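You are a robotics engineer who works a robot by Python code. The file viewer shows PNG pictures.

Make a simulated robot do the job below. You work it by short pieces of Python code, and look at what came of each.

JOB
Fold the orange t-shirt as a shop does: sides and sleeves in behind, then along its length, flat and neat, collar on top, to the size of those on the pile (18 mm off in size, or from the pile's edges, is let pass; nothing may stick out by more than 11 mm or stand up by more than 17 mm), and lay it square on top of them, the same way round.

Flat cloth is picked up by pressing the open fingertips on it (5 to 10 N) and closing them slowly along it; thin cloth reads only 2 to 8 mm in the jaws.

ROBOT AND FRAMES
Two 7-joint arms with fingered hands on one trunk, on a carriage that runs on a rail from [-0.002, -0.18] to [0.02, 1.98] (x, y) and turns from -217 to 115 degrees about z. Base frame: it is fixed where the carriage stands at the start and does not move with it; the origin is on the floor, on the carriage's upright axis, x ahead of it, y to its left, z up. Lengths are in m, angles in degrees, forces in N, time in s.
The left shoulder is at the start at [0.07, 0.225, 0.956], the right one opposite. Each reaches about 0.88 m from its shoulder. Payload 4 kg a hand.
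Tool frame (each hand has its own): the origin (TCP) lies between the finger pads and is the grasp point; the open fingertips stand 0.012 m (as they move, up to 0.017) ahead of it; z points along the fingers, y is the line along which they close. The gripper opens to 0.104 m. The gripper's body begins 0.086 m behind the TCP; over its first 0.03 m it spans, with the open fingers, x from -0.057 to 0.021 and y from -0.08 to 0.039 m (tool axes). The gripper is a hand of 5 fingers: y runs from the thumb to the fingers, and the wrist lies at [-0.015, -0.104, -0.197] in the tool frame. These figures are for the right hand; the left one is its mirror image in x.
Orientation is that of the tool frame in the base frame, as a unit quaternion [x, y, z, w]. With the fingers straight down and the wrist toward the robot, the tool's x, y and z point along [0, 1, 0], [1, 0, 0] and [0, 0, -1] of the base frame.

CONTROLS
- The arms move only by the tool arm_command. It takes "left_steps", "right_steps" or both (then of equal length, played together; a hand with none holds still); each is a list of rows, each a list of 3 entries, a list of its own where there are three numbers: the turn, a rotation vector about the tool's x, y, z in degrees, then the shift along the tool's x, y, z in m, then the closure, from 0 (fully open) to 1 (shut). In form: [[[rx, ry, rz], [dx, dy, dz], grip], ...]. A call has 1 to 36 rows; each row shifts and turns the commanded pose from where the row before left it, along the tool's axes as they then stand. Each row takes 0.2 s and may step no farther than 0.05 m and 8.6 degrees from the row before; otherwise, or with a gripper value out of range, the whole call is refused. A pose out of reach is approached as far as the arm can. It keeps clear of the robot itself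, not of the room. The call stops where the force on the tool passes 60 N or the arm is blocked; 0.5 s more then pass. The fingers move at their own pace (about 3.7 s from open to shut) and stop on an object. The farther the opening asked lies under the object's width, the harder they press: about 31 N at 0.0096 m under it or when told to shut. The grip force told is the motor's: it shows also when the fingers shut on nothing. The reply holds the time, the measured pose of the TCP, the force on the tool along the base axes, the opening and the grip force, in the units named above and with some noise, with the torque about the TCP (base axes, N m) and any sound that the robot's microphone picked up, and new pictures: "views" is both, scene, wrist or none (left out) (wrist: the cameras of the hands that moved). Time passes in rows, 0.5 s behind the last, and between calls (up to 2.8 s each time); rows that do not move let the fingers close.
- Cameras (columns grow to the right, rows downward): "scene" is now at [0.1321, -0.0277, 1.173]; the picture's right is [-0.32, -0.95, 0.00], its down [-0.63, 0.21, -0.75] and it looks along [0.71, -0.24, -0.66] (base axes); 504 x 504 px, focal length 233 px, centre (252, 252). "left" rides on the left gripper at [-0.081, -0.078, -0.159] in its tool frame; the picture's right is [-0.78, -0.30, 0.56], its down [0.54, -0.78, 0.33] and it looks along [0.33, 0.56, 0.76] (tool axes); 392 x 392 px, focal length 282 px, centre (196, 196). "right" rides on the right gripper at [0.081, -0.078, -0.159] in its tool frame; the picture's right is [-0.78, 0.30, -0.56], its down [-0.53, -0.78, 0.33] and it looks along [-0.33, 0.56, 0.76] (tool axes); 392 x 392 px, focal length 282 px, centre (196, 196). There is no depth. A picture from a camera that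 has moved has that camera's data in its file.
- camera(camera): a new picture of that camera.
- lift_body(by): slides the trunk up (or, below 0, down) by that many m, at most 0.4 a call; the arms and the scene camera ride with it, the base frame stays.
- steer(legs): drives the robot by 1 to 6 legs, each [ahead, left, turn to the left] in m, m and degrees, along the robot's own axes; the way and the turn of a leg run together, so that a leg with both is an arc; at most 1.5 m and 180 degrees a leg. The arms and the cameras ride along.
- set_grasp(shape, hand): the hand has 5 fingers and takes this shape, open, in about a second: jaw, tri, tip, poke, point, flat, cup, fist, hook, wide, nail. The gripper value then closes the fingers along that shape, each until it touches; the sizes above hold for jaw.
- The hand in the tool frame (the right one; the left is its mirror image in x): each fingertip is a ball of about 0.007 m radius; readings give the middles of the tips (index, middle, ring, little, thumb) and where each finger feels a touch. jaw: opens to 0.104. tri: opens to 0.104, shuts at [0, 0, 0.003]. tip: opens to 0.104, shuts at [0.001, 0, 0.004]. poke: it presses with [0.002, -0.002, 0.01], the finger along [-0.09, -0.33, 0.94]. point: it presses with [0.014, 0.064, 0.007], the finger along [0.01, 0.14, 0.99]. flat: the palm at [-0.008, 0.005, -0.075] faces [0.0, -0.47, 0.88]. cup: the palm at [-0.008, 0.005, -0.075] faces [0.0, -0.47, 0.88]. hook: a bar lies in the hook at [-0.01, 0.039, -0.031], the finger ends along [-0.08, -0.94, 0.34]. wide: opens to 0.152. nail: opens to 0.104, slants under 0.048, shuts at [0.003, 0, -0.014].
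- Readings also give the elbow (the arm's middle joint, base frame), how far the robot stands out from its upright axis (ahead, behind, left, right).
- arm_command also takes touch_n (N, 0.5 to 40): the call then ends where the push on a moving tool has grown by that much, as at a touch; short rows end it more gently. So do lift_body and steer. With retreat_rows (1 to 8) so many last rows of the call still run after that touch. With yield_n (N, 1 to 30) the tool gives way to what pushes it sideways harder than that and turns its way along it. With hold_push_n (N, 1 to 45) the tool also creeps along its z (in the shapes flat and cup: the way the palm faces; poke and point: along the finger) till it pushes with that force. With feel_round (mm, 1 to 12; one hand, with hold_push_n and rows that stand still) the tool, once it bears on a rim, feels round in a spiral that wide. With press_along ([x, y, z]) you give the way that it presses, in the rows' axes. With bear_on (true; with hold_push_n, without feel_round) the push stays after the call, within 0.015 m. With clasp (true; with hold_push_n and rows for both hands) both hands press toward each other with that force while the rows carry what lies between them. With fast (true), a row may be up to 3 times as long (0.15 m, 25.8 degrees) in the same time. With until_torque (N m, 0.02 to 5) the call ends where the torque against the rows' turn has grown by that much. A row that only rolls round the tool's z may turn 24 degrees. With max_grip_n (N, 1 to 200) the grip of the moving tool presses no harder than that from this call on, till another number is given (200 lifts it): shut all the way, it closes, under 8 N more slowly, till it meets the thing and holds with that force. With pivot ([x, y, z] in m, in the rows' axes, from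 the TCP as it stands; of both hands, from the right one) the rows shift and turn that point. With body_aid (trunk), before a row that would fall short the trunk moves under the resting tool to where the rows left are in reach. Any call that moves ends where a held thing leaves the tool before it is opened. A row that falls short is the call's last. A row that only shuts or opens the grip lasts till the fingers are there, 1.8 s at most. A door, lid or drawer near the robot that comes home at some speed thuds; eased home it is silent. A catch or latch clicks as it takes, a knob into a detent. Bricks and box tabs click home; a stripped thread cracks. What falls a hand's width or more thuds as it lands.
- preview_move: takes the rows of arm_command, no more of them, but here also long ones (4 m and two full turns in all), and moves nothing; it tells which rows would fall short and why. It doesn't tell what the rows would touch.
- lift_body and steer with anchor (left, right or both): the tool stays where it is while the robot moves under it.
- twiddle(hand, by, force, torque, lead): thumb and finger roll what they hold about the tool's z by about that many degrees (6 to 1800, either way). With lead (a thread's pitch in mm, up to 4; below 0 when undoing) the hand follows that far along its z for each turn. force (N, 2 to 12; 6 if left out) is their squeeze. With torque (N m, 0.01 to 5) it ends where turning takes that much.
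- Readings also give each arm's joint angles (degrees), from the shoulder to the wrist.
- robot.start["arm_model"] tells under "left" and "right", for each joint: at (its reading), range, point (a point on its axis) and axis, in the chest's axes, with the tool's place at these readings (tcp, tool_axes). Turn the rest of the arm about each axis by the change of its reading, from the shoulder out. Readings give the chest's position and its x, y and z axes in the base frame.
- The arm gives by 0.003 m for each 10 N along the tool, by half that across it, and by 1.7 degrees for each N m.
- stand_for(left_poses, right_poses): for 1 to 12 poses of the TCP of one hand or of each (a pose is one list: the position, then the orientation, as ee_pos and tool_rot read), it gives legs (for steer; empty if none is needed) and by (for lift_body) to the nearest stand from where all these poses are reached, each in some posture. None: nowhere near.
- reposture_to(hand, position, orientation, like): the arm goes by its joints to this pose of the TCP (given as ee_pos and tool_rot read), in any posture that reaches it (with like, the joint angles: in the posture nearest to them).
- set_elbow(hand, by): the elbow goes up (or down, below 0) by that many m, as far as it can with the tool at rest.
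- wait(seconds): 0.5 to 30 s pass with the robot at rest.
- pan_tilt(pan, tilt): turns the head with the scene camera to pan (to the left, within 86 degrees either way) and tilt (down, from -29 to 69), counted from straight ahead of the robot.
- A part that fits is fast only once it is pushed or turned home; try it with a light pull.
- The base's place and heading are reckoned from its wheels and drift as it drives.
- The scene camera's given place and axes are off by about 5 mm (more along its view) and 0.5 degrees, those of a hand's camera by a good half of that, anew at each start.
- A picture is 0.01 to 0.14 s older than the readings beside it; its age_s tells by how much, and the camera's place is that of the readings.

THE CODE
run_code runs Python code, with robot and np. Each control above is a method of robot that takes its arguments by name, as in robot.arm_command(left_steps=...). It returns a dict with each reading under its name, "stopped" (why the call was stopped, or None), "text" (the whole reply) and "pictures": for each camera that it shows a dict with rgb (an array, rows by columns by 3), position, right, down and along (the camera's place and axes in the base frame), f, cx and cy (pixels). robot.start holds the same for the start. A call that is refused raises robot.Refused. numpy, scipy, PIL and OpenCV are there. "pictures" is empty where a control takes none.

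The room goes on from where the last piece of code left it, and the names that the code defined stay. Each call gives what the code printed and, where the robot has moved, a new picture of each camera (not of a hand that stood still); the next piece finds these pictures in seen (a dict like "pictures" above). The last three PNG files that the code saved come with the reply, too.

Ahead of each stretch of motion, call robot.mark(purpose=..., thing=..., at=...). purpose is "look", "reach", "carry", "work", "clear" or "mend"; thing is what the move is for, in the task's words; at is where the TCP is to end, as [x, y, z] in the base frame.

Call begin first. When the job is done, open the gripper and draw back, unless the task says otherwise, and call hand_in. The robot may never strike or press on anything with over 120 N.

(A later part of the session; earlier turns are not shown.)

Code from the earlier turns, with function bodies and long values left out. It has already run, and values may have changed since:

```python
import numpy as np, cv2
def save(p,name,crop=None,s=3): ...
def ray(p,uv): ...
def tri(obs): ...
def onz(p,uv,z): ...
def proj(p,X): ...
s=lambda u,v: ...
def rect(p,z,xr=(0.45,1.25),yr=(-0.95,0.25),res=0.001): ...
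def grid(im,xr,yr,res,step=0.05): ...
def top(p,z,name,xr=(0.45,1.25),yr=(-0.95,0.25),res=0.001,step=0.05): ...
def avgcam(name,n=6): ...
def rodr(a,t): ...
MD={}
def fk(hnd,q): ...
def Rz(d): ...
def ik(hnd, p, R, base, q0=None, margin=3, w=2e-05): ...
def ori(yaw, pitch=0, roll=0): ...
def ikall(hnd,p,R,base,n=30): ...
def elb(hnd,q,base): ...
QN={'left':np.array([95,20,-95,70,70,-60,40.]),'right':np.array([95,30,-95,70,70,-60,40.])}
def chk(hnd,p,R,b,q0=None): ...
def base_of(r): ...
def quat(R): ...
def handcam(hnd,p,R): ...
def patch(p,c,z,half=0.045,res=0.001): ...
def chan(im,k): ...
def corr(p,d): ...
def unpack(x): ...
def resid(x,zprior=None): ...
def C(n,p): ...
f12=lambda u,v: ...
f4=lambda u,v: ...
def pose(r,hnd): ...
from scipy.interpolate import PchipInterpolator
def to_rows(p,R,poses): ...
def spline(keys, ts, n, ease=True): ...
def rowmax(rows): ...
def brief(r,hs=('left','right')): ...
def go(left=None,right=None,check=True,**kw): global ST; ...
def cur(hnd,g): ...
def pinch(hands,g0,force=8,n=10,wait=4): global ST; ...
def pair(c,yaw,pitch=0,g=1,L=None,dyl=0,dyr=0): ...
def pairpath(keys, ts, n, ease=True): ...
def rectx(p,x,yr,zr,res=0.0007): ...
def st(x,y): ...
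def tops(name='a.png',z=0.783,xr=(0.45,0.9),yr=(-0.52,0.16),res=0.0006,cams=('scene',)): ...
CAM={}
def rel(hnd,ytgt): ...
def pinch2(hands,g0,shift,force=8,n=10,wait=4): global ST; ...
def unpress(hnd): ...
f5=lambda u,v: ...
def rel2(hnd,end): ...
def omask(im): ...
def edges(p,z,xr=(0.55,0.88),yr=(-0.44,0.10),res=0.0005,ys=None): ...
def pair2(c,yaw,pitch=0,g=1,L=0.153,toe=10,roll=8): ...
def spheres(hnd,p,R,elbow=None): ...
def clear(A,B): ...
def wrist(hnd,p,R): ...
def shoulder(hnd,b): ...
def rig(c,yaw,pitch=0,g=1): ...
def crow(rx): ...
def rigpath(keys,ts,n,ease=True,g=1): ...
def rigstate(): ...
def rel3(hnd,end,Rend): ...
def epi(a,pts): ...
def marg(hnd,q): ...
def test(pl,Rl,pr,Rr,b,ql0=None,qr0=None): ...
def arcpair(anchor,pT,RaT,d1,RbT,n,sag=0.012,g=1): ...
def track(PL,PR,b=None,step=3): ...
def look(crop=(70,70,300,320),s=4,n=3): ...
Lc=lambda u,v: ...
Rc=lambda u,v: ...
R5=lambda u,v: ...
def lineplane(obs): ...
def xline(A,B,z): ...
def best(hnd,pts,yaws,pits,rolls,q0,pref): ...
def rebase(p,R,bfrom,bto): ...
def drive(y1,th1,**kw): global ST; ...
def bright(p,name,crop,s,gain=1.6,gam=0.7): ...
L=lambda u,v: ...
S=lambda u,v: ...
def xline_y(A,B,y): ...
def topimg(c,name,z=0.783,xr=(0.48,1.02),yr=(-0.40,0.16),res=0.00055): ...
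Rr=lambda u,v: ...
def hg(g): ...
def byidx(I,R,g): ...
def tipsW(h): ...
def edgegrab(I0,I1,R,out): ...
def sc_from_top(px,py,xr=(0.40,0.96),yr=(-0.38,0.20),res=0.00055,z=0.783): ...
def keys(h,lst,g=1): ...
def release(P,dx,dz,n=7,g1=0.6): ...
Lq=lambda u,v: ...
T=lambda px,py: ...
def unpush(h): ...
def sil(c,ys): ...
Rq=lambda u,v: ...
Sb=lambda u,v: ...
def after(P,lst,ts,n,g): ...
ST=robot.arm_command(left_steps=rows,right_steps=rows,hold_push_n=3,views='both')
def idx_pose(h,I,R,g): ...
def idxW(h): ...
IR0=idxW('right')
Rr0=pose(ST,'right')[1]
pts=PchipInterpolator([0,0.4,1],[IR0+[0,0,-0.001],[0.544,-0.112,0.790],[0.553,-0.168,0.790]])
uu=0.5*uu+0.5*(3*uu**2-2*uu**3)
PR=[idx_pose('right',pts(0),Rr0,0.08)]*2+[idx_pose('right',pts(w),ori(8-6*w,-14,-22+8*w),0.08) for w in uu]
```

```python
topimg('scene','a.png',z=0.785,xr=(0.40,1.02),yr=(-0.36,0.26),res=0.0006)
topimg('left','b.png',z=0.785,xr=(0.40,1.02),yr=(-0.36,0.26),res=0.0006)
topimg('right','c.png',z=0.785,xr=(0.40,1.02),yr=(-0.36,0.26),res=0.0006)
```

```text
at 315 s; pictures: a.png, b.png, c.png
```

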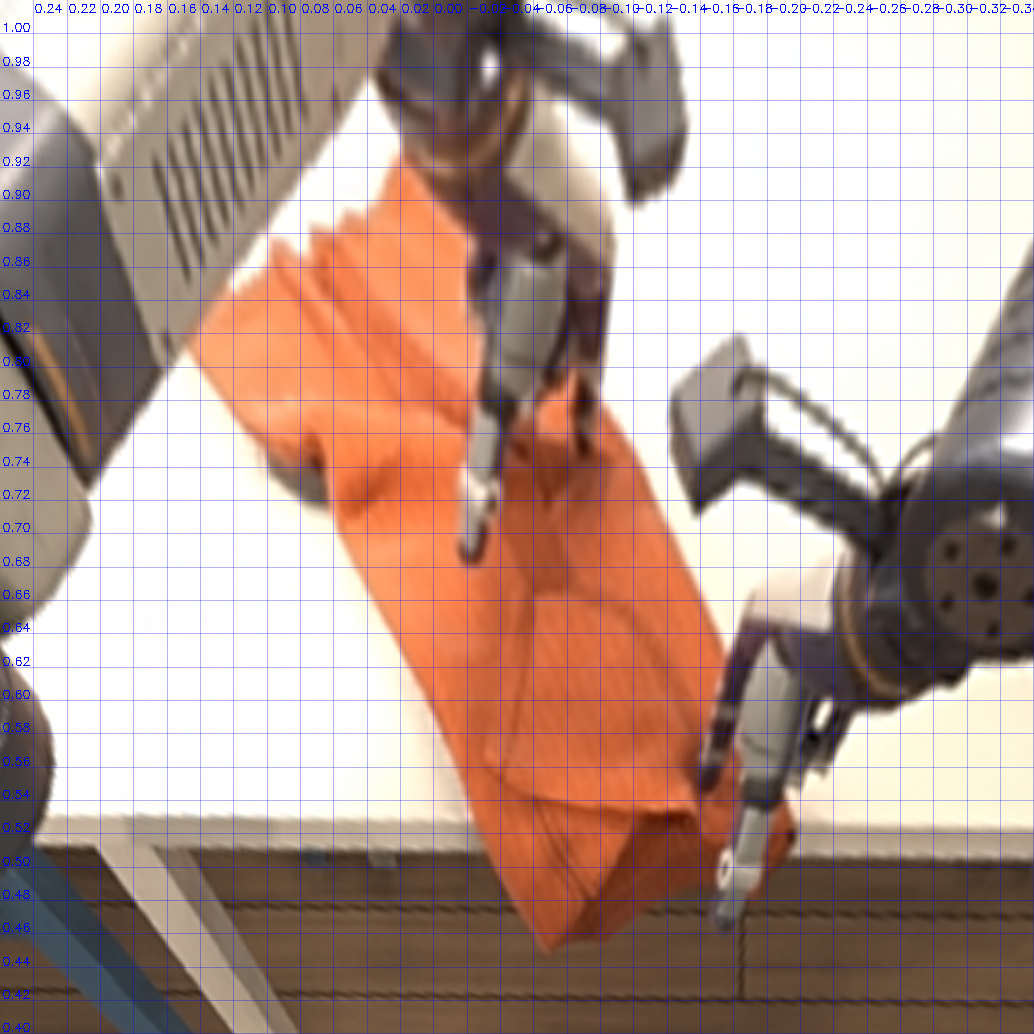

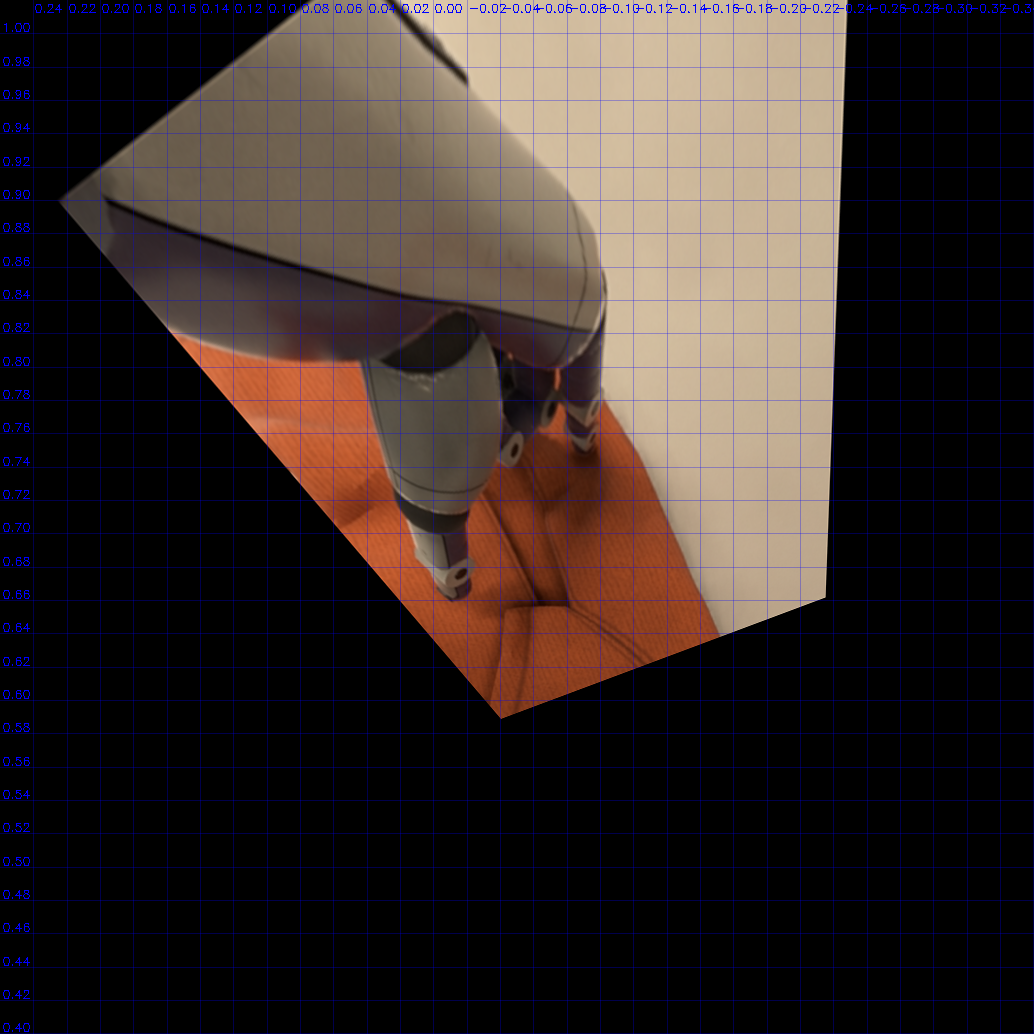

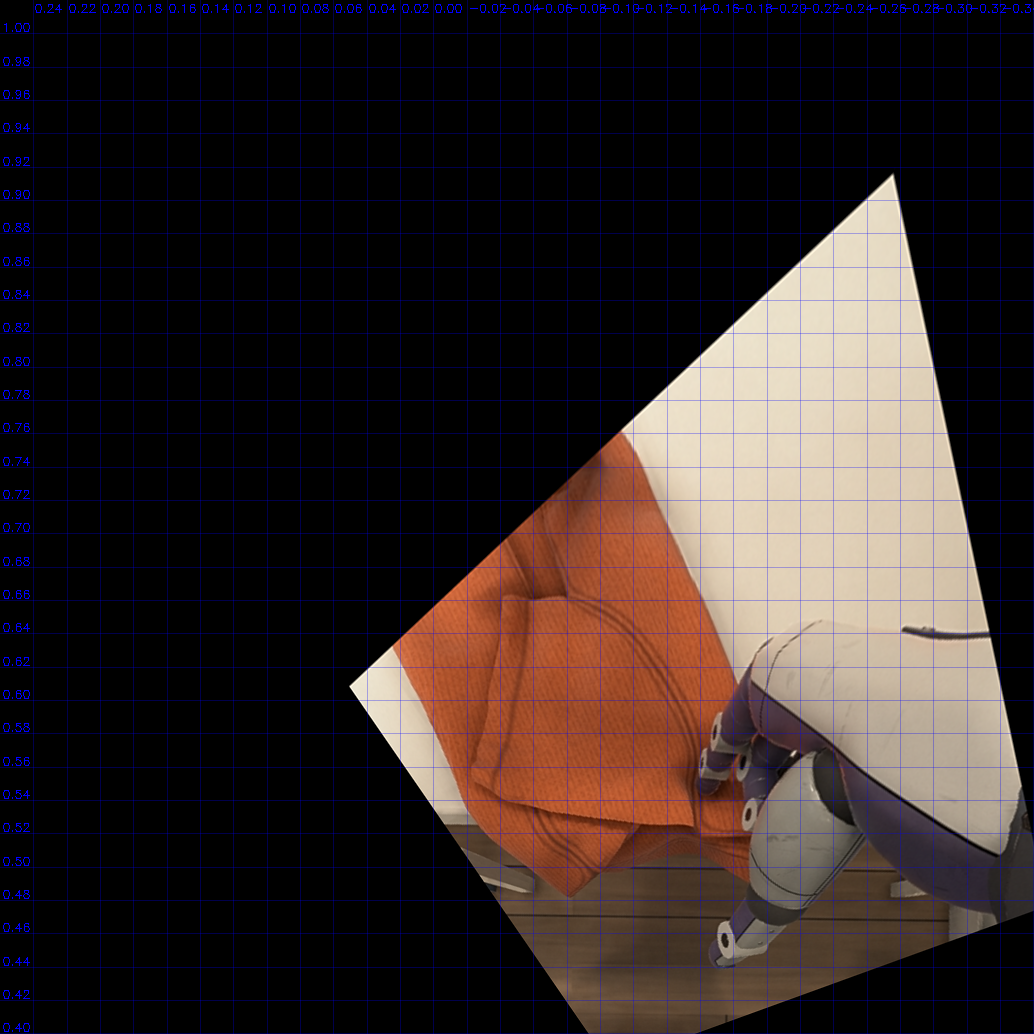

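```python
bright(CAM['scene'],'a.png',(170,230,290,330),9,1.2,0.8)
bright(CAM['right'],'b.png',(10,120,260,300),4.4,1.2,0.8)
```

```text
at 315 s; pictures: a.png, b.png
```

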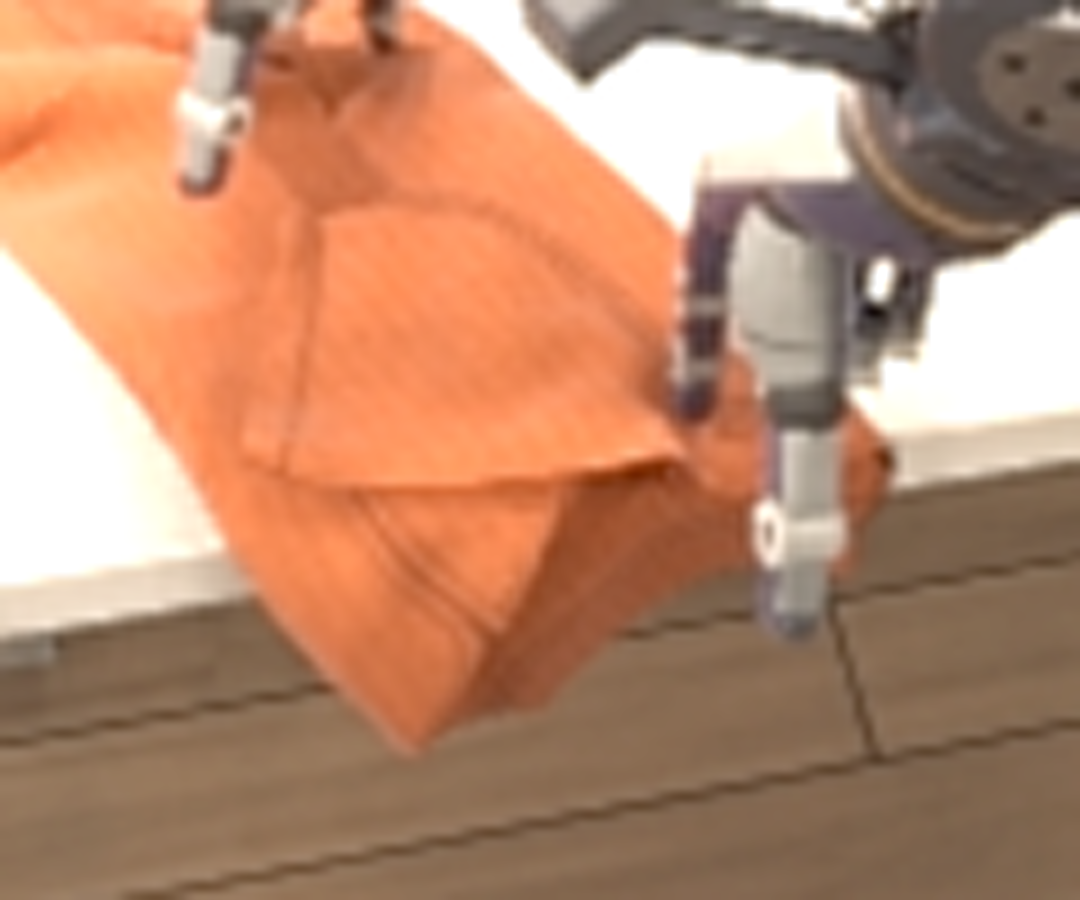

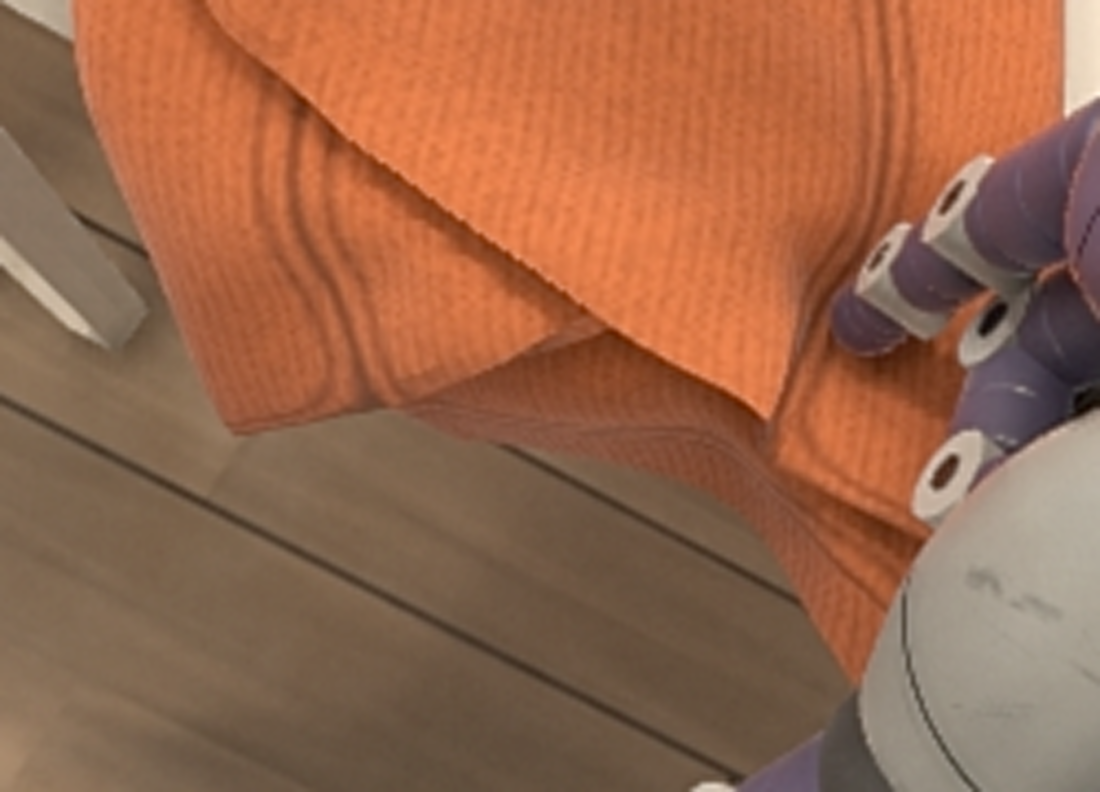

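```python
S=lambda u,v:(170+(u+.5)/9-.5,230+(v+.5)/9-.5)
Rr_=lambda u,v:(10+(u+.5)/4.4-.5,120+(v+.5)/4.4-.5)
for nm,a,b in [('Lcorner',(412,752),(236,434)),('Lseam',(497,640),(385,405)),('Rseam',(690,465),(772,455)),('cross',(565,487),(590,318)),('Lseam2',(355,495),(298,105))]:
    X,e=tri([(CAM['scene'],S(*a)),(CAM['right'],Rr_(*b))]);print(nm,X.round(4),np.round(e,4))
for z in (0.72,0.74,0.76,0.78): print(z,onz(CAM['scene'],S(545,708),z).round(3),onz(CAM['scene'],S(840,575),z).round(3),onz(CAM['scene'],S(893,460),z).round(3))
print(CAM['scene']['position'],CAM['right']['position'])
```

```text
Lcorner [ 0.4875 -0.067   0.7305] [0.0019 0.0019]
Lseam [ 0.5008 -0.0942  0.7587] [0.0003 0.0003]
Rseam [ 0.5143 -0.1551  0.8042] [0.0009 0.0009]
cross [ 0.5234 -0.1199  0.7932] [0.0005 0.0005]
Lseam2 [ 0.5322 -0.0619  0.7938] [0.0015 0.0015]
0.72 [ 0.502 -0.105  0.72 ] [ 0.531 -0.204  0.72 ] [ 0.574 -0.234  0.72 ]
0.74 [ 0.488 -0.105  0.74 ] [ 0.516 -0.2    0.74 ] [ 0.557 -0.228  0.74 ]
0.76 [ 0.474 -0.104  0.76 ] [ 0.501 -0.195  0.76 ] [ 0.54  -0.223  0.76 ]
0.78 [ 0.46  -0.103  0.78 ] [ 0.486 -0.191  0.78 ] [ 0.524 -0.217  0.78 ]
[ 0.12746307 -0.08432657  1.2528496 ] [ 0.46375932 -0.13041188  0.99247083]
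at 315 s; pictures: none, as the robot has not moved
```

```python
print(QN)
am=robot.start['arm_model']; print([j['range'] for j in am['left']['joints']] if 'joints' in am['left'] else am['left'].keys())
bright(CAM['scene'],'a.png',(130,195,230,270),10,1.0,1.3)
import time
```

```text
{'left': array([ 95.,  20., -95.,  70.,  70., -60.,  40.]), 'right': array([ 95.,  30., -95.,  70.,  70., -60.,  40.])}
dict_keys(['at', 'range', 'point', 'axis', 'slides', 'tcp', 'tool_axes'])
at 315 s; pictures: a.png
```

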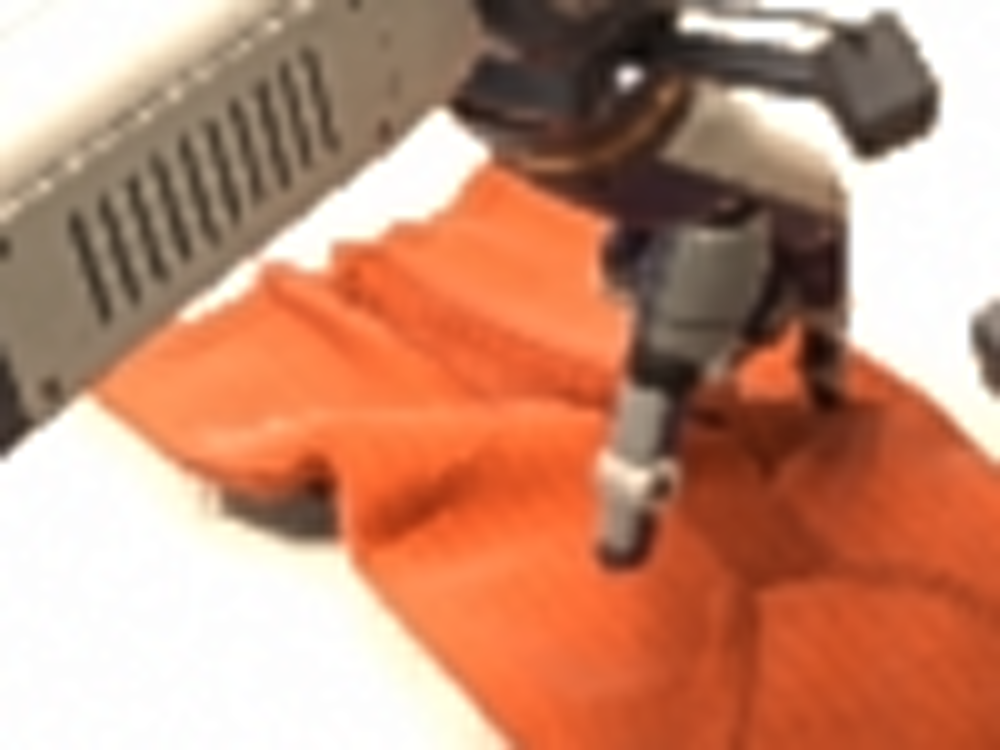

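```python
print(MD['left']['rg'].tolist())
Sx=lambda u,v:(130+(u+.5)/10-.5,195+(v+.5)/10-.5)
for z in (0.783,0.79): print([onz(CAM['scene'],Sx(*p),z).round(3) for p in [(490,163),(85,385),(175,322),(385,232)]])
hc=np.array([0.866,0.081]);u=np.array([np.cos(np.radians(42.7)),np.sin(np.radians(42.7))]);nn=np.array([-u[1],u[0]])
pL=np.r_[hc-0.031*u+0.068*nn,0.794];pR=np.r_[hc-0.031*u-0.068*nn,0.794];print(pL,pR)
t0=time.time();res=[]
for y0 in (-0.073,0.0,0.07):
  for th in (12,16,20,24):
    for cz in (0.93,0.97):
      b=(y0,th,cz)
      Ls=[];Rs=[]
      for yw in (10,25,40):
        for r in (25,40):
            q,e=ik('left',pL,ori(yw,0,r),b,QN['left']);Ls.append((e,yw,r,q))
      for yw in (25,40):
        for r in (-10,10,25):
            q,e=ik('right',pR,ori(yw,0,r),b,QN['right']);Rs.append((e,yw,r,q))
      l=min(Ls,key=lambda x:x[0]);r=min(Rs,key=lambda x:x[0])
      print(b,[round(x[0]*1000) for x in Ls],[round(x[0]*1000) for x in Rs])
print(time.time()-t0)
```

```text
[[-66.0, 170.0], [-23.0, 147.0], [-147.0, 147.0], [2.0, 144.0], [-164.0, 164.0], [-115.0, 115.0], [-172.0, 172.0]]
[array([0.934, 0.022, 0.783]), array([0.821, 0.152, 0.783]), array([0.852, 0.127, 0.783]), array([0.894, 0.058, 0.783])]
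[array([0.922, 0.02 , 0.79 ]), array([0.811, 0.149, 0.79 ]), array([0.842, 0.124, 0.79 ]), array([0.883, 0.056, 0.79 ])]
[0.79710279 0.10995124 0.794     ] [0.88933251 0.01000286 0.794     ]
(-0.073, 12, 0.93) [0, 0, 0, 0, 0, 0] [49, 44, 42, 62, 45, 33]
(-0.073, 12, 0.97) [0, 0, 0, 0, 0, 0] [48, 43, 42, 61, 44, 32]
(-0.073, 16, 0.93) [9, 5, 0, 0, 0, 0] [37, 32, 31, 51, 33, 21]
(-0.073, 16, 0.97) [8, 6, 0, 0, 0, 0] [36, 31, 30, 50, 32, 20]
(-0.073, 20, 0.93) [21, 17, 9, 0, 5, 0] [26, 21, 19, 40, 22, 9]
(-0.073, 20, 0.97) [20, 18, 9, 0, 5, 0] [25, 20, 18, 39, 20, 8]
(-0.073, 24, 0.93) [33, 29, 22, 9, 19, 0] [16, 10, 8, 30, 11, 0]
(-0.073, 24, 0.97) [33, 30, 21, 9, 19, 0] [15, 8, 7, 29, 9, 0]
(0.0, 12, 0.93) [0, 0, 0, 0, 0, 0] [37, 27, 22, 51, 30, 15]
(0.0, 12, 0.97) [0, 0, 0, 0, 0, 0] [36, 26, 21, 50, 28, 14]
(0.0, 16, 0.93) [10, 3, 1, 0, 1, 0] [26, 16, 11, 41, 19, 3]
(0.0, 16, 0.97) [9, 4, 0, 0, 0, 0] [25, 15, 10, 40, 17, 2]
(0.0, 20, 0.93) [22, 15, 14, 0, 16, 0] [15, 5, 0, 31, 8, 0]
(0.0, 20, 0.97) [22, 16, 14, 0, 15, 0] [14, 4, 0, 30, 6, 0]
(0.0, 24, 0.93) [36, 28, 29, 11, 32, 6] [6, 0, 0, 21, 0, 0]
(0.0, 24, 0.97) [36, 29, 29, 12, 32, 7] [4, 0, 0, 20, 0, 0]
(0.07, 12, 0.93) [4, 0, 0, 0, 2, 0] [30, 16, 8, 46, 20, 2]
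(0.07, 12, 0.97) [4, 0, 0, 0, 1, 0] [29, 15, 7, 45, 19, 1]
(0.07, 16, 0.93) [17, 6, 13, 0, 18, 0] [20, 5, 0, 36, 10, 0]
(0.07, 16, 0.97) [17, 7, 12, 0, 17, 0] [18, 4, 0, 35, 8, 0]
(0.07, 20, 0.93) [32, 20, 29, 7, 35, 7] [10, 0, 0, 27, 0, 0]
(0.07, 20, 0.97) [32, 21, 29, 8, 35, 8] [9, 0, 0, 25, 0, 0]
(0.07, 24, 0.93) [49, 36, 47, 25, 54, 27] [1, 0, 0, 18, 0, 0]
(0.07, 24, 0.97) [49, 37, 47, 26, 54, 28] [0, 0, 0, 16, 0, 0]
3.5264816284179688
at 315 s; pictures: none, as the robot has not moved
```

```python
def byth(T,R,g): return (np.array(T,float)-R@np.array([0,-hg(g),0.004]),R,g)
G0=0.70
TL=np.r_[hc-0.055*u+0.068*nn,0.787];TR=np.r_[hc-0.055*u-0.068*nn,0.787];print(TL,TR)
a=np.radians(24);TR2=TL+0.136*np.array([np.sin(a),-np.cos(a),0]);print(TR2,np.linalg.norm(TR2-TR))
for b in [(-0.0734,14,1.029),(-0.0734,16,1.029)]:
  for oL,oR in [((36,10,35),(34,22,-5)),((30,10,30),(30,22,-10)),((30,10,38),(30,20,0))]:
    A=byth(TL,ori(*oL),G0);B=byth(TR,ori(*oR),G0)
    ql,el,qr,er,c,zm=test(A[0],A[1],B[0],B[1],b);print('land',b,oL,oR,ql.round(),round(el,4),qr.round(),round(er,4),round(c,3),round(zm,3))
  for oL,oR in [((24,0,35),(24,0,-5)),((24,0,30),(24,0,-12)),((24,0,38),(24,0,0)),((20,0,28),(28,0,-12))]:
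    A=byth(TL,ori(*oL),G0);B=byth(TR2,ori(*oR),G0)
    ql,el,qr,er,c,zm=test(A[0],A[1],B[0],B[1],b);print('pinch',b,oL,oR,ql.round(),round(el,4),qr.round(),round(er,4),round(c,3),round(zm,3))
```

```text
[0.77946484 0.09367541 0.787     ] [ 0.87169455 -0.00627297  0.787     ]
[ 0.83478102 -0.03056677  0.787     ] 0.04419046736139946
land (-0.0734, 14, 1.029) (36, 10, 35) (34, 22, -5) [ 77.   8. -84.  51.  35. -41.  95.] 0.0 [ 81.   3. -63.   7.  99. -31. -38.] 0.0052 0.036 0.777
land (-0.0734, 14, 1.029) (30, 10, 30) (30, 22, -10) [ 80.   6. -88.  47.  46. -39.  84.] 0.0 [ 80.   4. -62.   7. 100. -31. -35.] 0.0061 0.035 0.777
land (-0.0734, 14, 1.029) (30, 10, 38) (30, 20, 0) [ 76.  10. -81.  50.  42. -33.  85.] 0.0 [ 82.   2. -74.  10.  89. -29. -19.] 0.0005 0.033 0.777
pinch (-0.0734, 14, 1.029) (24, 0, 35) (24, 0, -5) [ 81.   3. -84.  32.  78. -36.  52.] 0.0 [ 85.   2. -78.   7.  86. -48.  -6.] 0.0115 0.035 0.779
pinch (-0.0734, 14, 1.029) (24, 0, 30) (24, 0, -12) [ 82.   0. -86.  28.  77. -39.  51.] 0.0 [ 85.   4. -73.   7.  90. -49.  -9.] 0.0145 0.04 0.779
pinch (-0.0734, 14, 1.029) (24, 0, 38) (24, 0, 0) [ 79.   4. -83.  34.  79. -34.  52.] 0.0 [ 86.   0. -82.   7.  83. -48.  -4.] 0.0098 0.031 0.779
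pinch (-0.0734, 14, 1.029) (20, 0, 28) (28, 0, -12) [ 82.  -3. -83.  21.  82. -40.  39.] 0.0001 [ 84.   4. -72.   7.  92. -49. -14.] 0.0181 0.043 0.78
land (-0.0734, 16, 1.029) (36, 10, 35) (34, 22, -5) [ 78.   4. -85.  47.  37. -39.  94.] 0.0 [ 79.   9. -66.  15.  96. -31. -31.] 0.0002 0.036 0.777
land (-0.0734, 16, 1.029) (30, 10, 30) (30, 22, -10) [ 81.   2. -89.  42.  48. -37.  81.] 0.0 [ 80.   8. -63.  11.  99. -32. -32.] 0.0003 0.035 0.777
land (-0.0734, 16, 1.029) (30, 10, 38) (30, 20, 0) [ 77.   6. -82.  46.  45. -31.  83.] 0.0 [ 81.  12. -82.  24.  83. -28.  -4.] 0.0001 0.033 0.777
pinch (-0.0734, 16, 1.029) (24, 0, 35) (24, 0, -5) [ 81.  -3. -82.  24.  81. -36.  46.] 0.0 [ 85.   4. -78.   7.  86. -49.  -7.] 0.0058 0.035 0.779
pinch (-0.0734, 16, 1.029) (24, 0, 30) (24, 0, -12) [ 82.  -7. -83.  19.  81. -39.  44.] 0.0001 [ 85.   6. -73.   7.  90. -50. -10.] 0.0089 0.04 0.779
pinch (-0.0734, 16, 1.029) (24, 0, 38) (24, 0, 0) [ 80.  -1. -81.  27.  82. -34.  46.] 0.0 [ 86.   3. -81.   7.  84. -49.  -4.] 0.004 0.031 0.779
pinch (-0.0734, 16, 1.029) (20, 0, 28) (28, 0, -12) [ 83. -12. -79.   7.  86. -40.  28.] 0.0026 [ 85.   6. -72.   7.  92. -51. -15.] 0.0125 0.043 0.78
at 315 s; pictures: none, as the robot has not moved
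```

```python
a=np.radians(23);TL2=TL+np.array([-0.008,-0.002,0]);TR2=TL2+0.136*np.array([np.sin(a),-np.cos(a),0]);print(TL2,TR2,np.linalg.norm(TR2-TR))
for b in [(-0.0734,17,1.029),(-0.0734,18,1.029)]:
  for oL,oR in [((32,10,38),(30,25,4))]:
    A=byth(TL,ori(*oL),G0);B=byth(TR,ori(*oR),G0)
    ql,el,qr,er,c,zm=test(A[0],A[1],B[0],B[1],b);print('land',b,oL,oR,ql.round(),round(el,4),qr.round(),round(er,4),round(c,3),round(zm,3))
  for oL,oR in [((24,0,36),(22,0,0)),((24,0,38),(22,0,6)),((24,0,34),(20,0,-5))]:
    A=byth(TL2,ori(*oL),G0);B=byth(TR2,ori(*oR),G0)
    ql,el,qr,er,c,zm=test(A[0],A[1],B[0],B[1],b);print('pinch',b,oL,oR,ql.round(),round(el,4),qr.round(),round(er,4),round(c,3),round(zm,3))
b0=base_of(ST);b1=(b0[0],17.5,b0[2])
A=byth(TL+[-0.012,-0.005,0.065],ori(30,14,34),G0);B=byth(TR+[-0.022,-0.008,0.06],ori(28,28,0),G0)
A0=rebase(A[0],A[1],b1,b0);B0=rebase(B[0],B[1],b1,b0);print(A0[0],B0[0])
unp={h:ST[h+'_ee_pos'] for h in ('left','right')}
pl,Rl=pose(ST,'left');pr,Rr=pose(ST,'right')
KL=[(pl,Rl,0.08),(pl+[0.003,0.003,0.035],ori(-32,-8,0),0.15),(A0[0],A0[1],G0)]
KR=[(pr,Rr,0.08),(pr+[0.004,-0.003,0.04],ori(3,-10,-14),0.15),(np.array([0.70,-0.20,0.885]),ori(10,10,-12),0.4),(B0[0],B0[1],G0)]
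PL=spline(KL,[0,0.15,1],20);PR=spline(KR,[0,0.15,0.6,1],20)
print(rowmax(to_rows(pl,Rl,PL)),rowmax(to_rows(pr,Rr,PR)));track(PL,PR,step=2)
```

```text
[0.77146484 0.09167541 0.787     ] [ 0.82460427 -0.03351325  0.787     ] 0.05440153686128653
land (-0.0734, 17, 1.029) (32, 10, 38) (30, 25, 4) [ 77.   4. -83.  45.  42. -32.  86.] 0.0 [ 83.  19. -95.  39.  64. -21.  27.] 0.0 0.027 0.777
pinch (-0.0734, 17, 1.029) (24, 0, 36) (22, 0, 0) [ 80.  -1. -83.  29.  80. -35.  50.] 0.0 [ 86.  13. -87.  27.  80. -51.  11.] 0.0 0.022 0.779
pinch (-0.0734, 17, 1.029) (24, 0, 38) (22, 0, 6) [ 79.  -0. -82.  30.  80. -34.  49.] 0.0 [ 87.  12. -92.  28.  76. -51.  15.] 0.0 0.014 0.779
pinch (-0.0734, 17, 1.029) (24, 0, 34) (20, 0, -5) [ 81.  -3. -84.  28.  79. -36.  49.] 0.0 [ 85.  14. -85.  26.  82. -50.  12.] 0.0 0.028 0.779
land (-0.0734, 18, 1.029) (32, 10, 38) (30, 25, 4) [ 77.   2. -84.  42.  44. -31.  85.] 0.0 [ 83.  21. -95.  42.  61. -21.  30.] 0.0 0.027 0.777
pinch (-0.0734, 18, 1.029) (24, 0, 36) (22, 0, 0) [ 80.  -4. -82.  25.  81. -35.  46.] 0.0 [ 86.  16. -88.  30.  79. -51.  14.] 0.0 0.022 0.779
pinch (-0.0734, 18, 1.029) (24, 0, 38) (22, 0, 6) [ 79.  -3. -81.  26.  82. -34.  46.] 0.0 [ 87.  15. -92.  32.  75. -52.  17.] 0.0 0.014 0.779
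pinch (-0.0734, 18, 1.029) (24, 0, 34) (20, 0, -5) [ 81.  -6. -83.  23.  81. -36.  46.] 0.0 [ 85.  17. -86.  30.  82. -50.  14.] 0.0 0.028 0.779
[ 0.8039714  -0.05866912  0.86075766] [ 0.86201102 -0.17965252  0.86128269]
(np.float64(4.6), np.float64(0.0105)) (np.float64(3.2), np.float64(0.0343))
1 [ 88.  -2. -84.  42.  80. -66.   3.] 0.0 [ 59.  48. -52. 122.  60. -90.  70.] 0.0 0.087 0.816
3 [ 89.   0. -82.  44.  81. -66.   6.] 0.0 [ 61.  48. -51. 122.  61. -92.  69.] 0.0 0.093 0.832
5 [ 88.   4. -82.  50.  78. -62.  15.] 0.0 [ 62.  49. -50. 121.  59. -89.  65.] 0.0 0.088 0.835
7 [ 87.   7. -82.  55.  74. -58.  26.] 0.0 [ 63.  48. -50. 113.  57. -83.  57.] 0.0 0.082 0.838
9 [ 86.   9. -81.  58.  69. -54.  37.] 0.0 [ 65.  46. -50. 102.  55. -75.  47.] 0.0 0.059 0.84
11 [ 85.  10. -81.  60.  63. -50.  48.] 0.0 [ 67.  42. -51.  91.  53. -67.  39.] 0.0 0.045 0.842
13 [ 84.  10. -80.  60.  56. -47.  59.] 0.0 [ 68.  38. -52.  83.  48. -59.  33.] 0.0 0.032 0.842
15 [ 82.   9. -79.  59.  49. -45.  69.] 0.0 [ 69.  33. -54.  74.  45. -52.  29.] 0.0 0.023 0.843
17 [ 81.   7. -78.  56.  42. -44.  77.] 0.0 [ 70.  29. -55.  65.  43. -44.  25.] 0.0 0.021 0.843
19 [ 80.   6. -78.  54.  38. -43.  83.] 0.0 [ 71.  25. -56.  57.  41. -38.  21.] 0.0 0.024 0.836
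at 315 s; pictures: none, as the robot has not moved
```

```python
robot.mark(purpose='reach',thing='hem of the orange t-shirt',at=[0.86,0.0,0.80])
unpush('left');unpush('right')
go(PL,PR,views='none');print(ST['stopped'])
drive(b1[0],b1[1]);brief(ST)
look(crop=(150,130,400,350),s=4,n=4)
```

```text
None
t 320.9 stopped: None base [-0.0015, -0.0736, 17.5] 1.029
left [0.786  0.1005 0.8594] yaw 29.6 z [ 0.447 -0.379 -0.81 ] F [-0.1, -0.4, -0.1] T [0.0, -0.04, 0.09] w 0.0303 gf 0.1 q [81.4, 5.3, -80.7, 52.6, 40.2, -41.4, 83.3]
    tips [[-0.0012, 0.0234, 0.0031], [0.0092, -0.0041, -0.0468], [0.0252, -0.006, -0.0552], [0.0356, -0.0095, -0.0621], [0.0001, -0.0235, 0.0027]]
right [ 0.8678 -0.0092  0.8558] yaw 27.6 z [ 0.402  0.202 -0.893] F [0.4, 0.2, -0.3] T [0.01, 0.0, 0.03] w 0.03 gf 0.1 q [70.3, 24.4, -53.8, 55.6, 41.0, -39.2, 19.4]
    tips [[0.0004, 0.0223, 0.0037], [-0.0088, -0.0032, -0.0475], [-0.0247, -0.0063, -0.0549], [-0.0357, -0.0078, -0.0609], [-0.0001, -0.0244, 0.0031]]
at 321 s; pictures: scene, right, left, a.png, b.png, c.png
```

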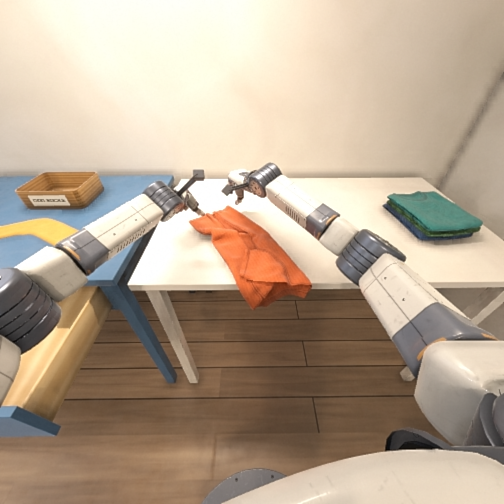

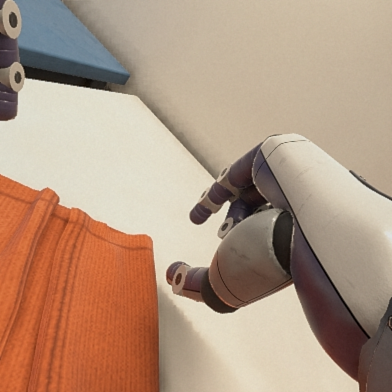

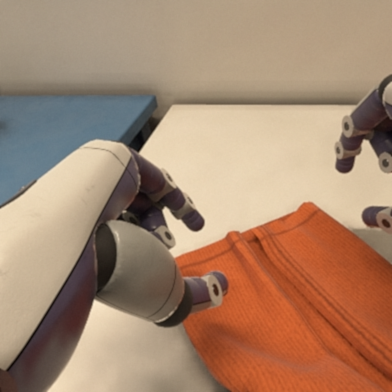

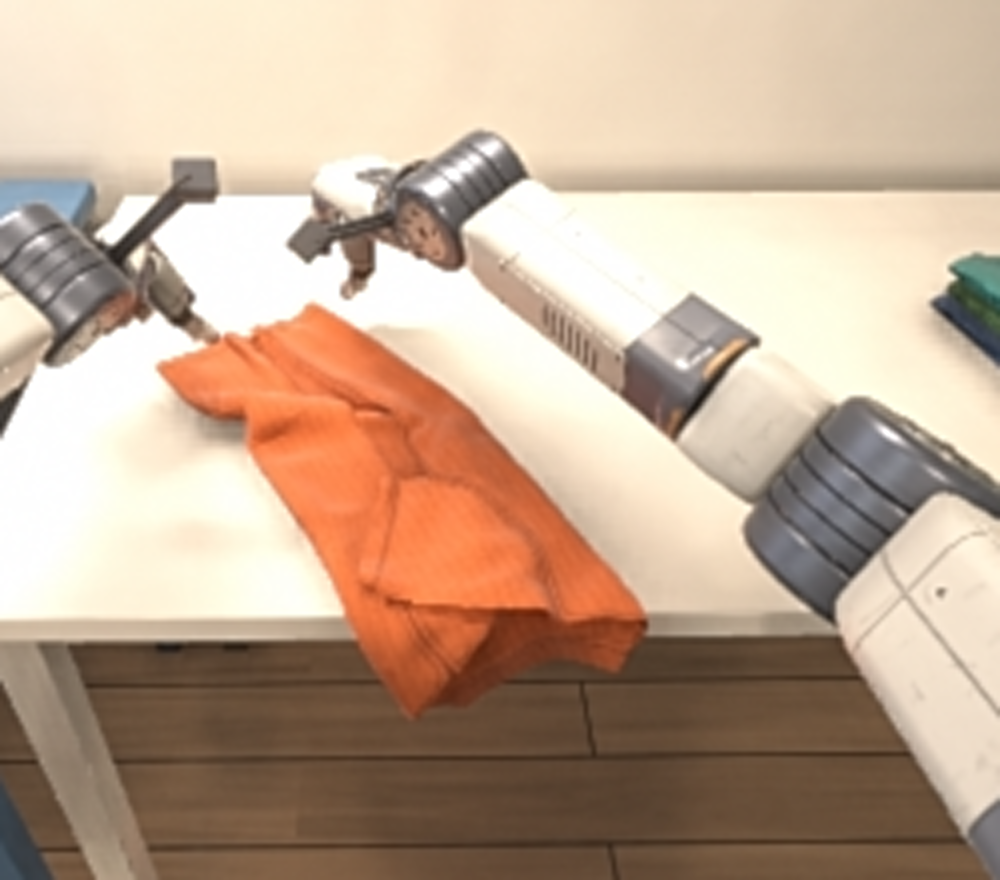

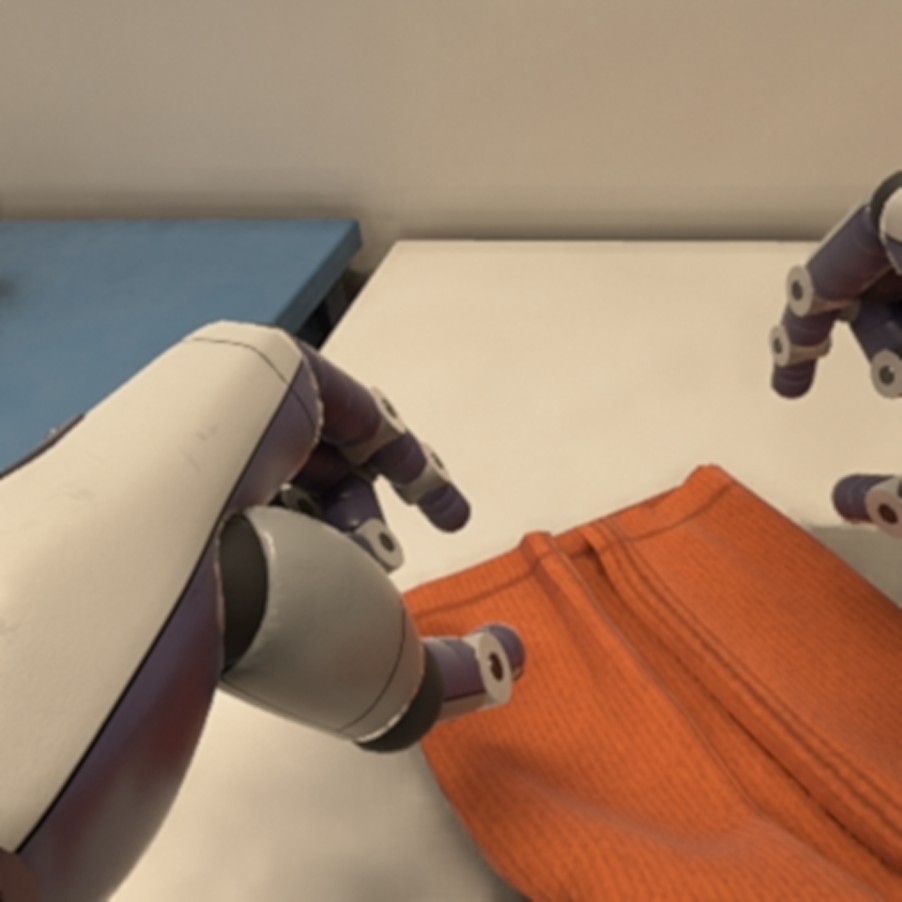

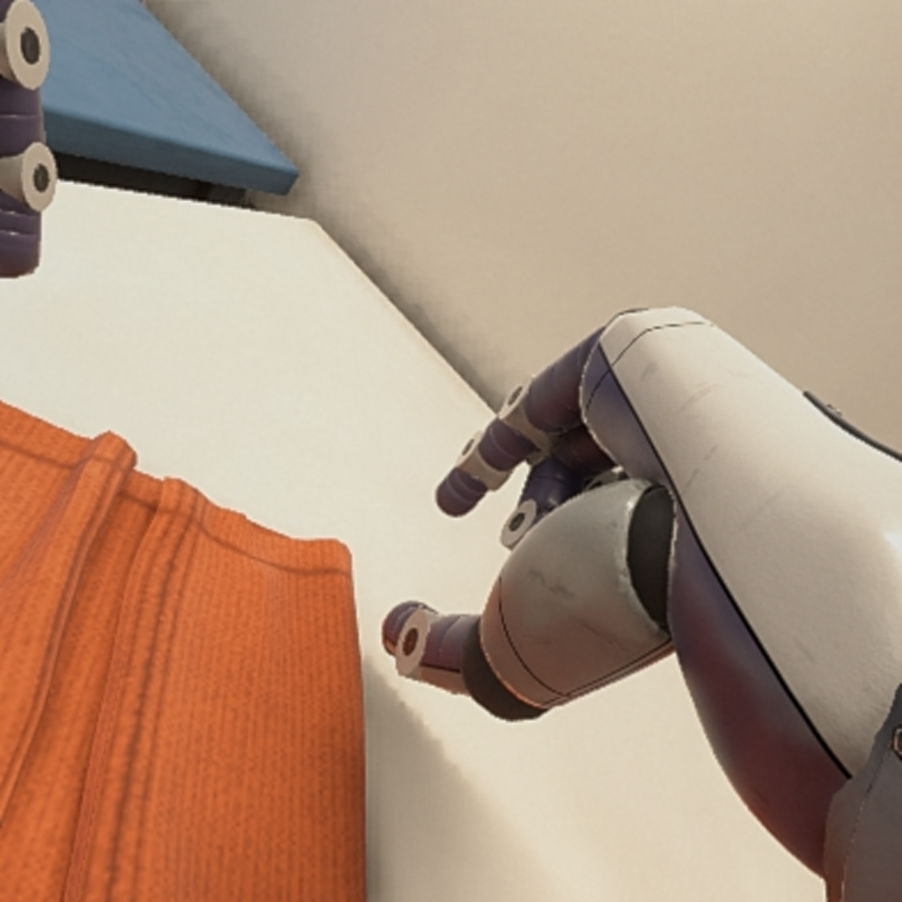

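```python
A4=lambda u,v:(150+(u+.5)/4-.5,130+(v+.5)/4-.5)
Hh=lambda u,v:((u+.5)/2.3-.5,(v+.5)/2.3-.5)
print('Rcorner',tri([(CAM['scene'],A4(313,304)),(CAM['left'],Hh(715,465)),(CAM['right'],Hh(346,542))]))
print('ridgeL',tri([(CAM['left'],Hh(537,532)),(CAM['right'],Hh(110,432))]))
for z in (0.784,0.79): print(onz(CAM['scene'],A4(158,364),z).round(4),onz(CAM['scene'],A4(313,304),z).round(4),onz(CAM['left'],Hh(405,592),z).round(4))
for c,f in (('scene','a.png'),('left','b.png'),('right','c.png')): topimg(c,f,z=0.785,xr=(0.42,0.98),yr=(-0.30,0.22),res=0.00055)
```

```text
Rcorner (array([0.90941714, 0.01881484, 0.79607062]), [np.float64(0.0018275994728088561), np.float64(0.001063479066182119), np.float64(0.002214514180584186)])
ridgeL (array([0.84720287, 0.09020038, 0.80803807]), [np.float64(0.0009660390803628907), np.float64(0.0009660390803627579)])
[0.8272 0.1522 0.784 ] [0.9265 0.02   0.784 ] [0.828  0.1441 0.784 ]
[0.8183 0.1495 0.79  ] [0.9163 0.019  0.79  ] [0.8239 0.1419 0.79  ]
at 321 s; pictures: a.png, b.png, c.png
```

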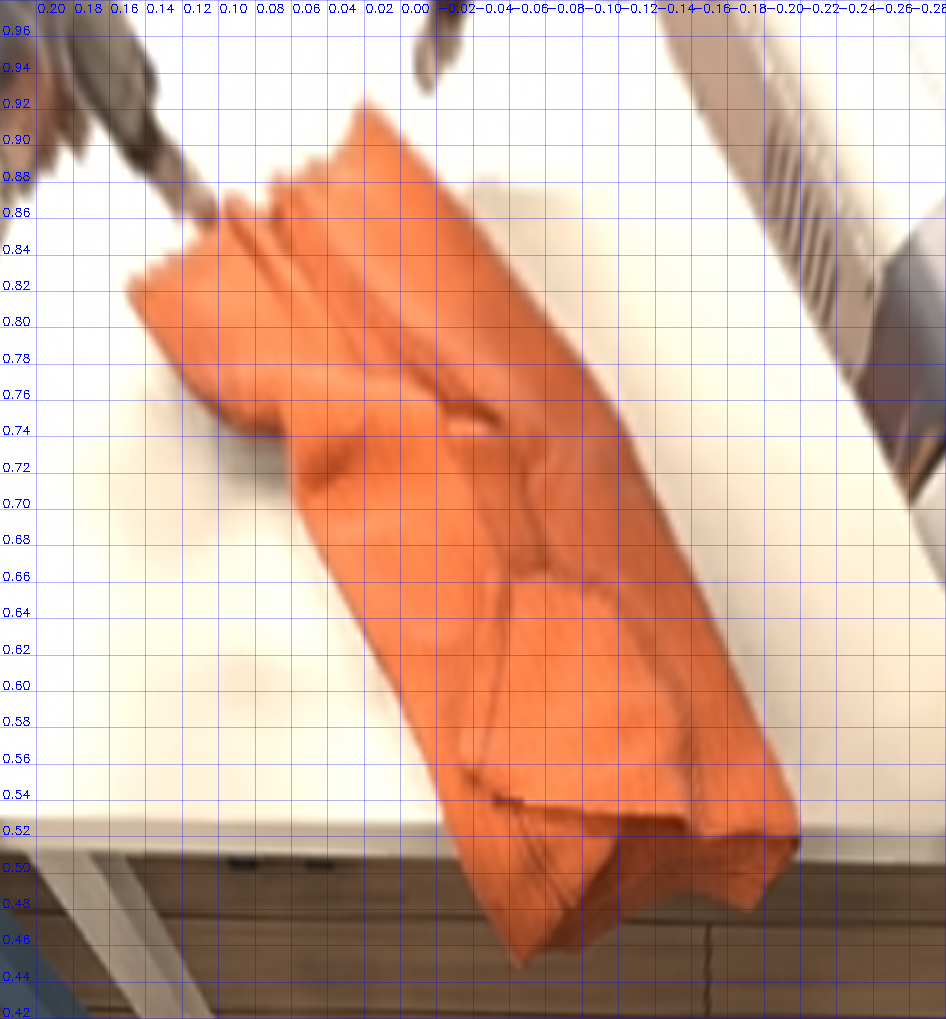

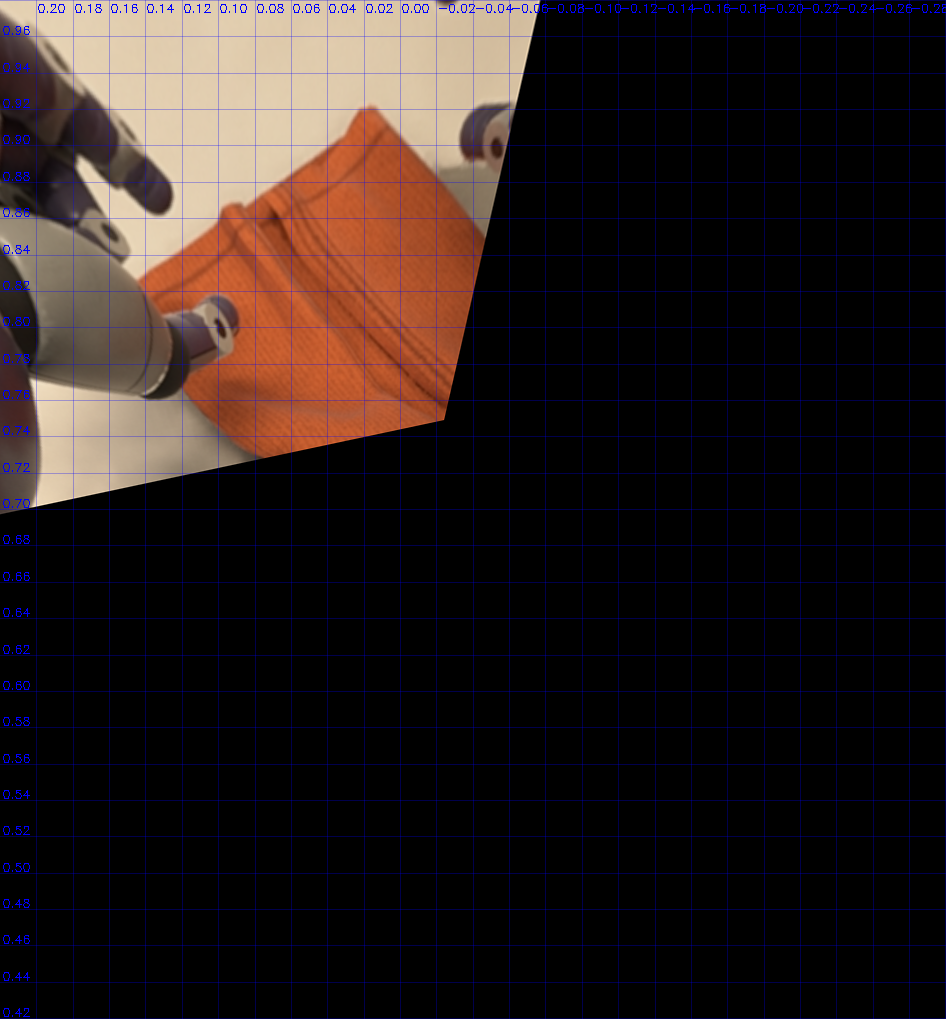

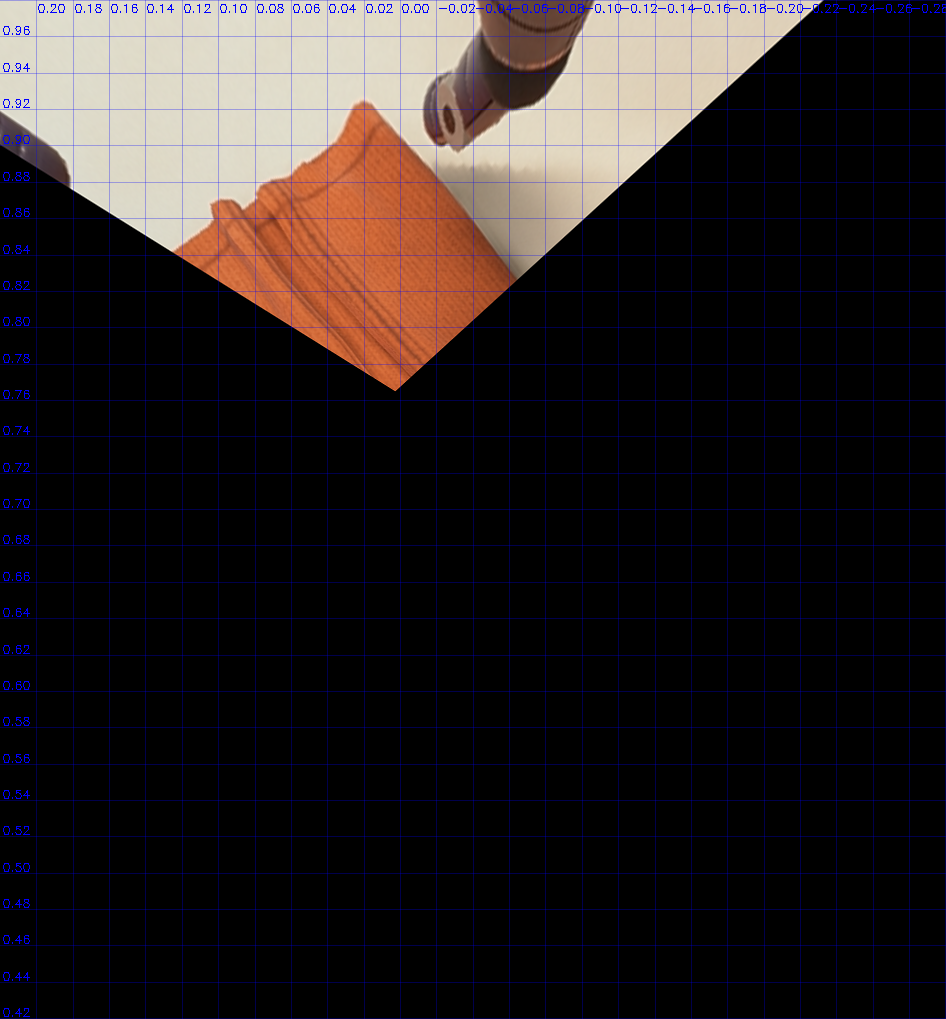

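```python
bright(CAM['left'],'a.png',(170,190,330,330),6.5,1.3,0.8)
bright(CAM['right'],'b.png',(0,165,165,310),6.5,1.3,0.8)
bright(CAM['scene'],'c.png',(183,198,263,258),12,1.0,1.3)
print(CAM['left']['position'],CAM['right']['position'],CAM['scene']['position'])
```

```text
[0.67600516 0.06186732 1.00931383] [ 0.70260244 -0.00341205  0.95943017] [ 0.12872671 -0.05840768  1.252856  ]
at 321 s; pictures: a.png, b.png, c.png
```

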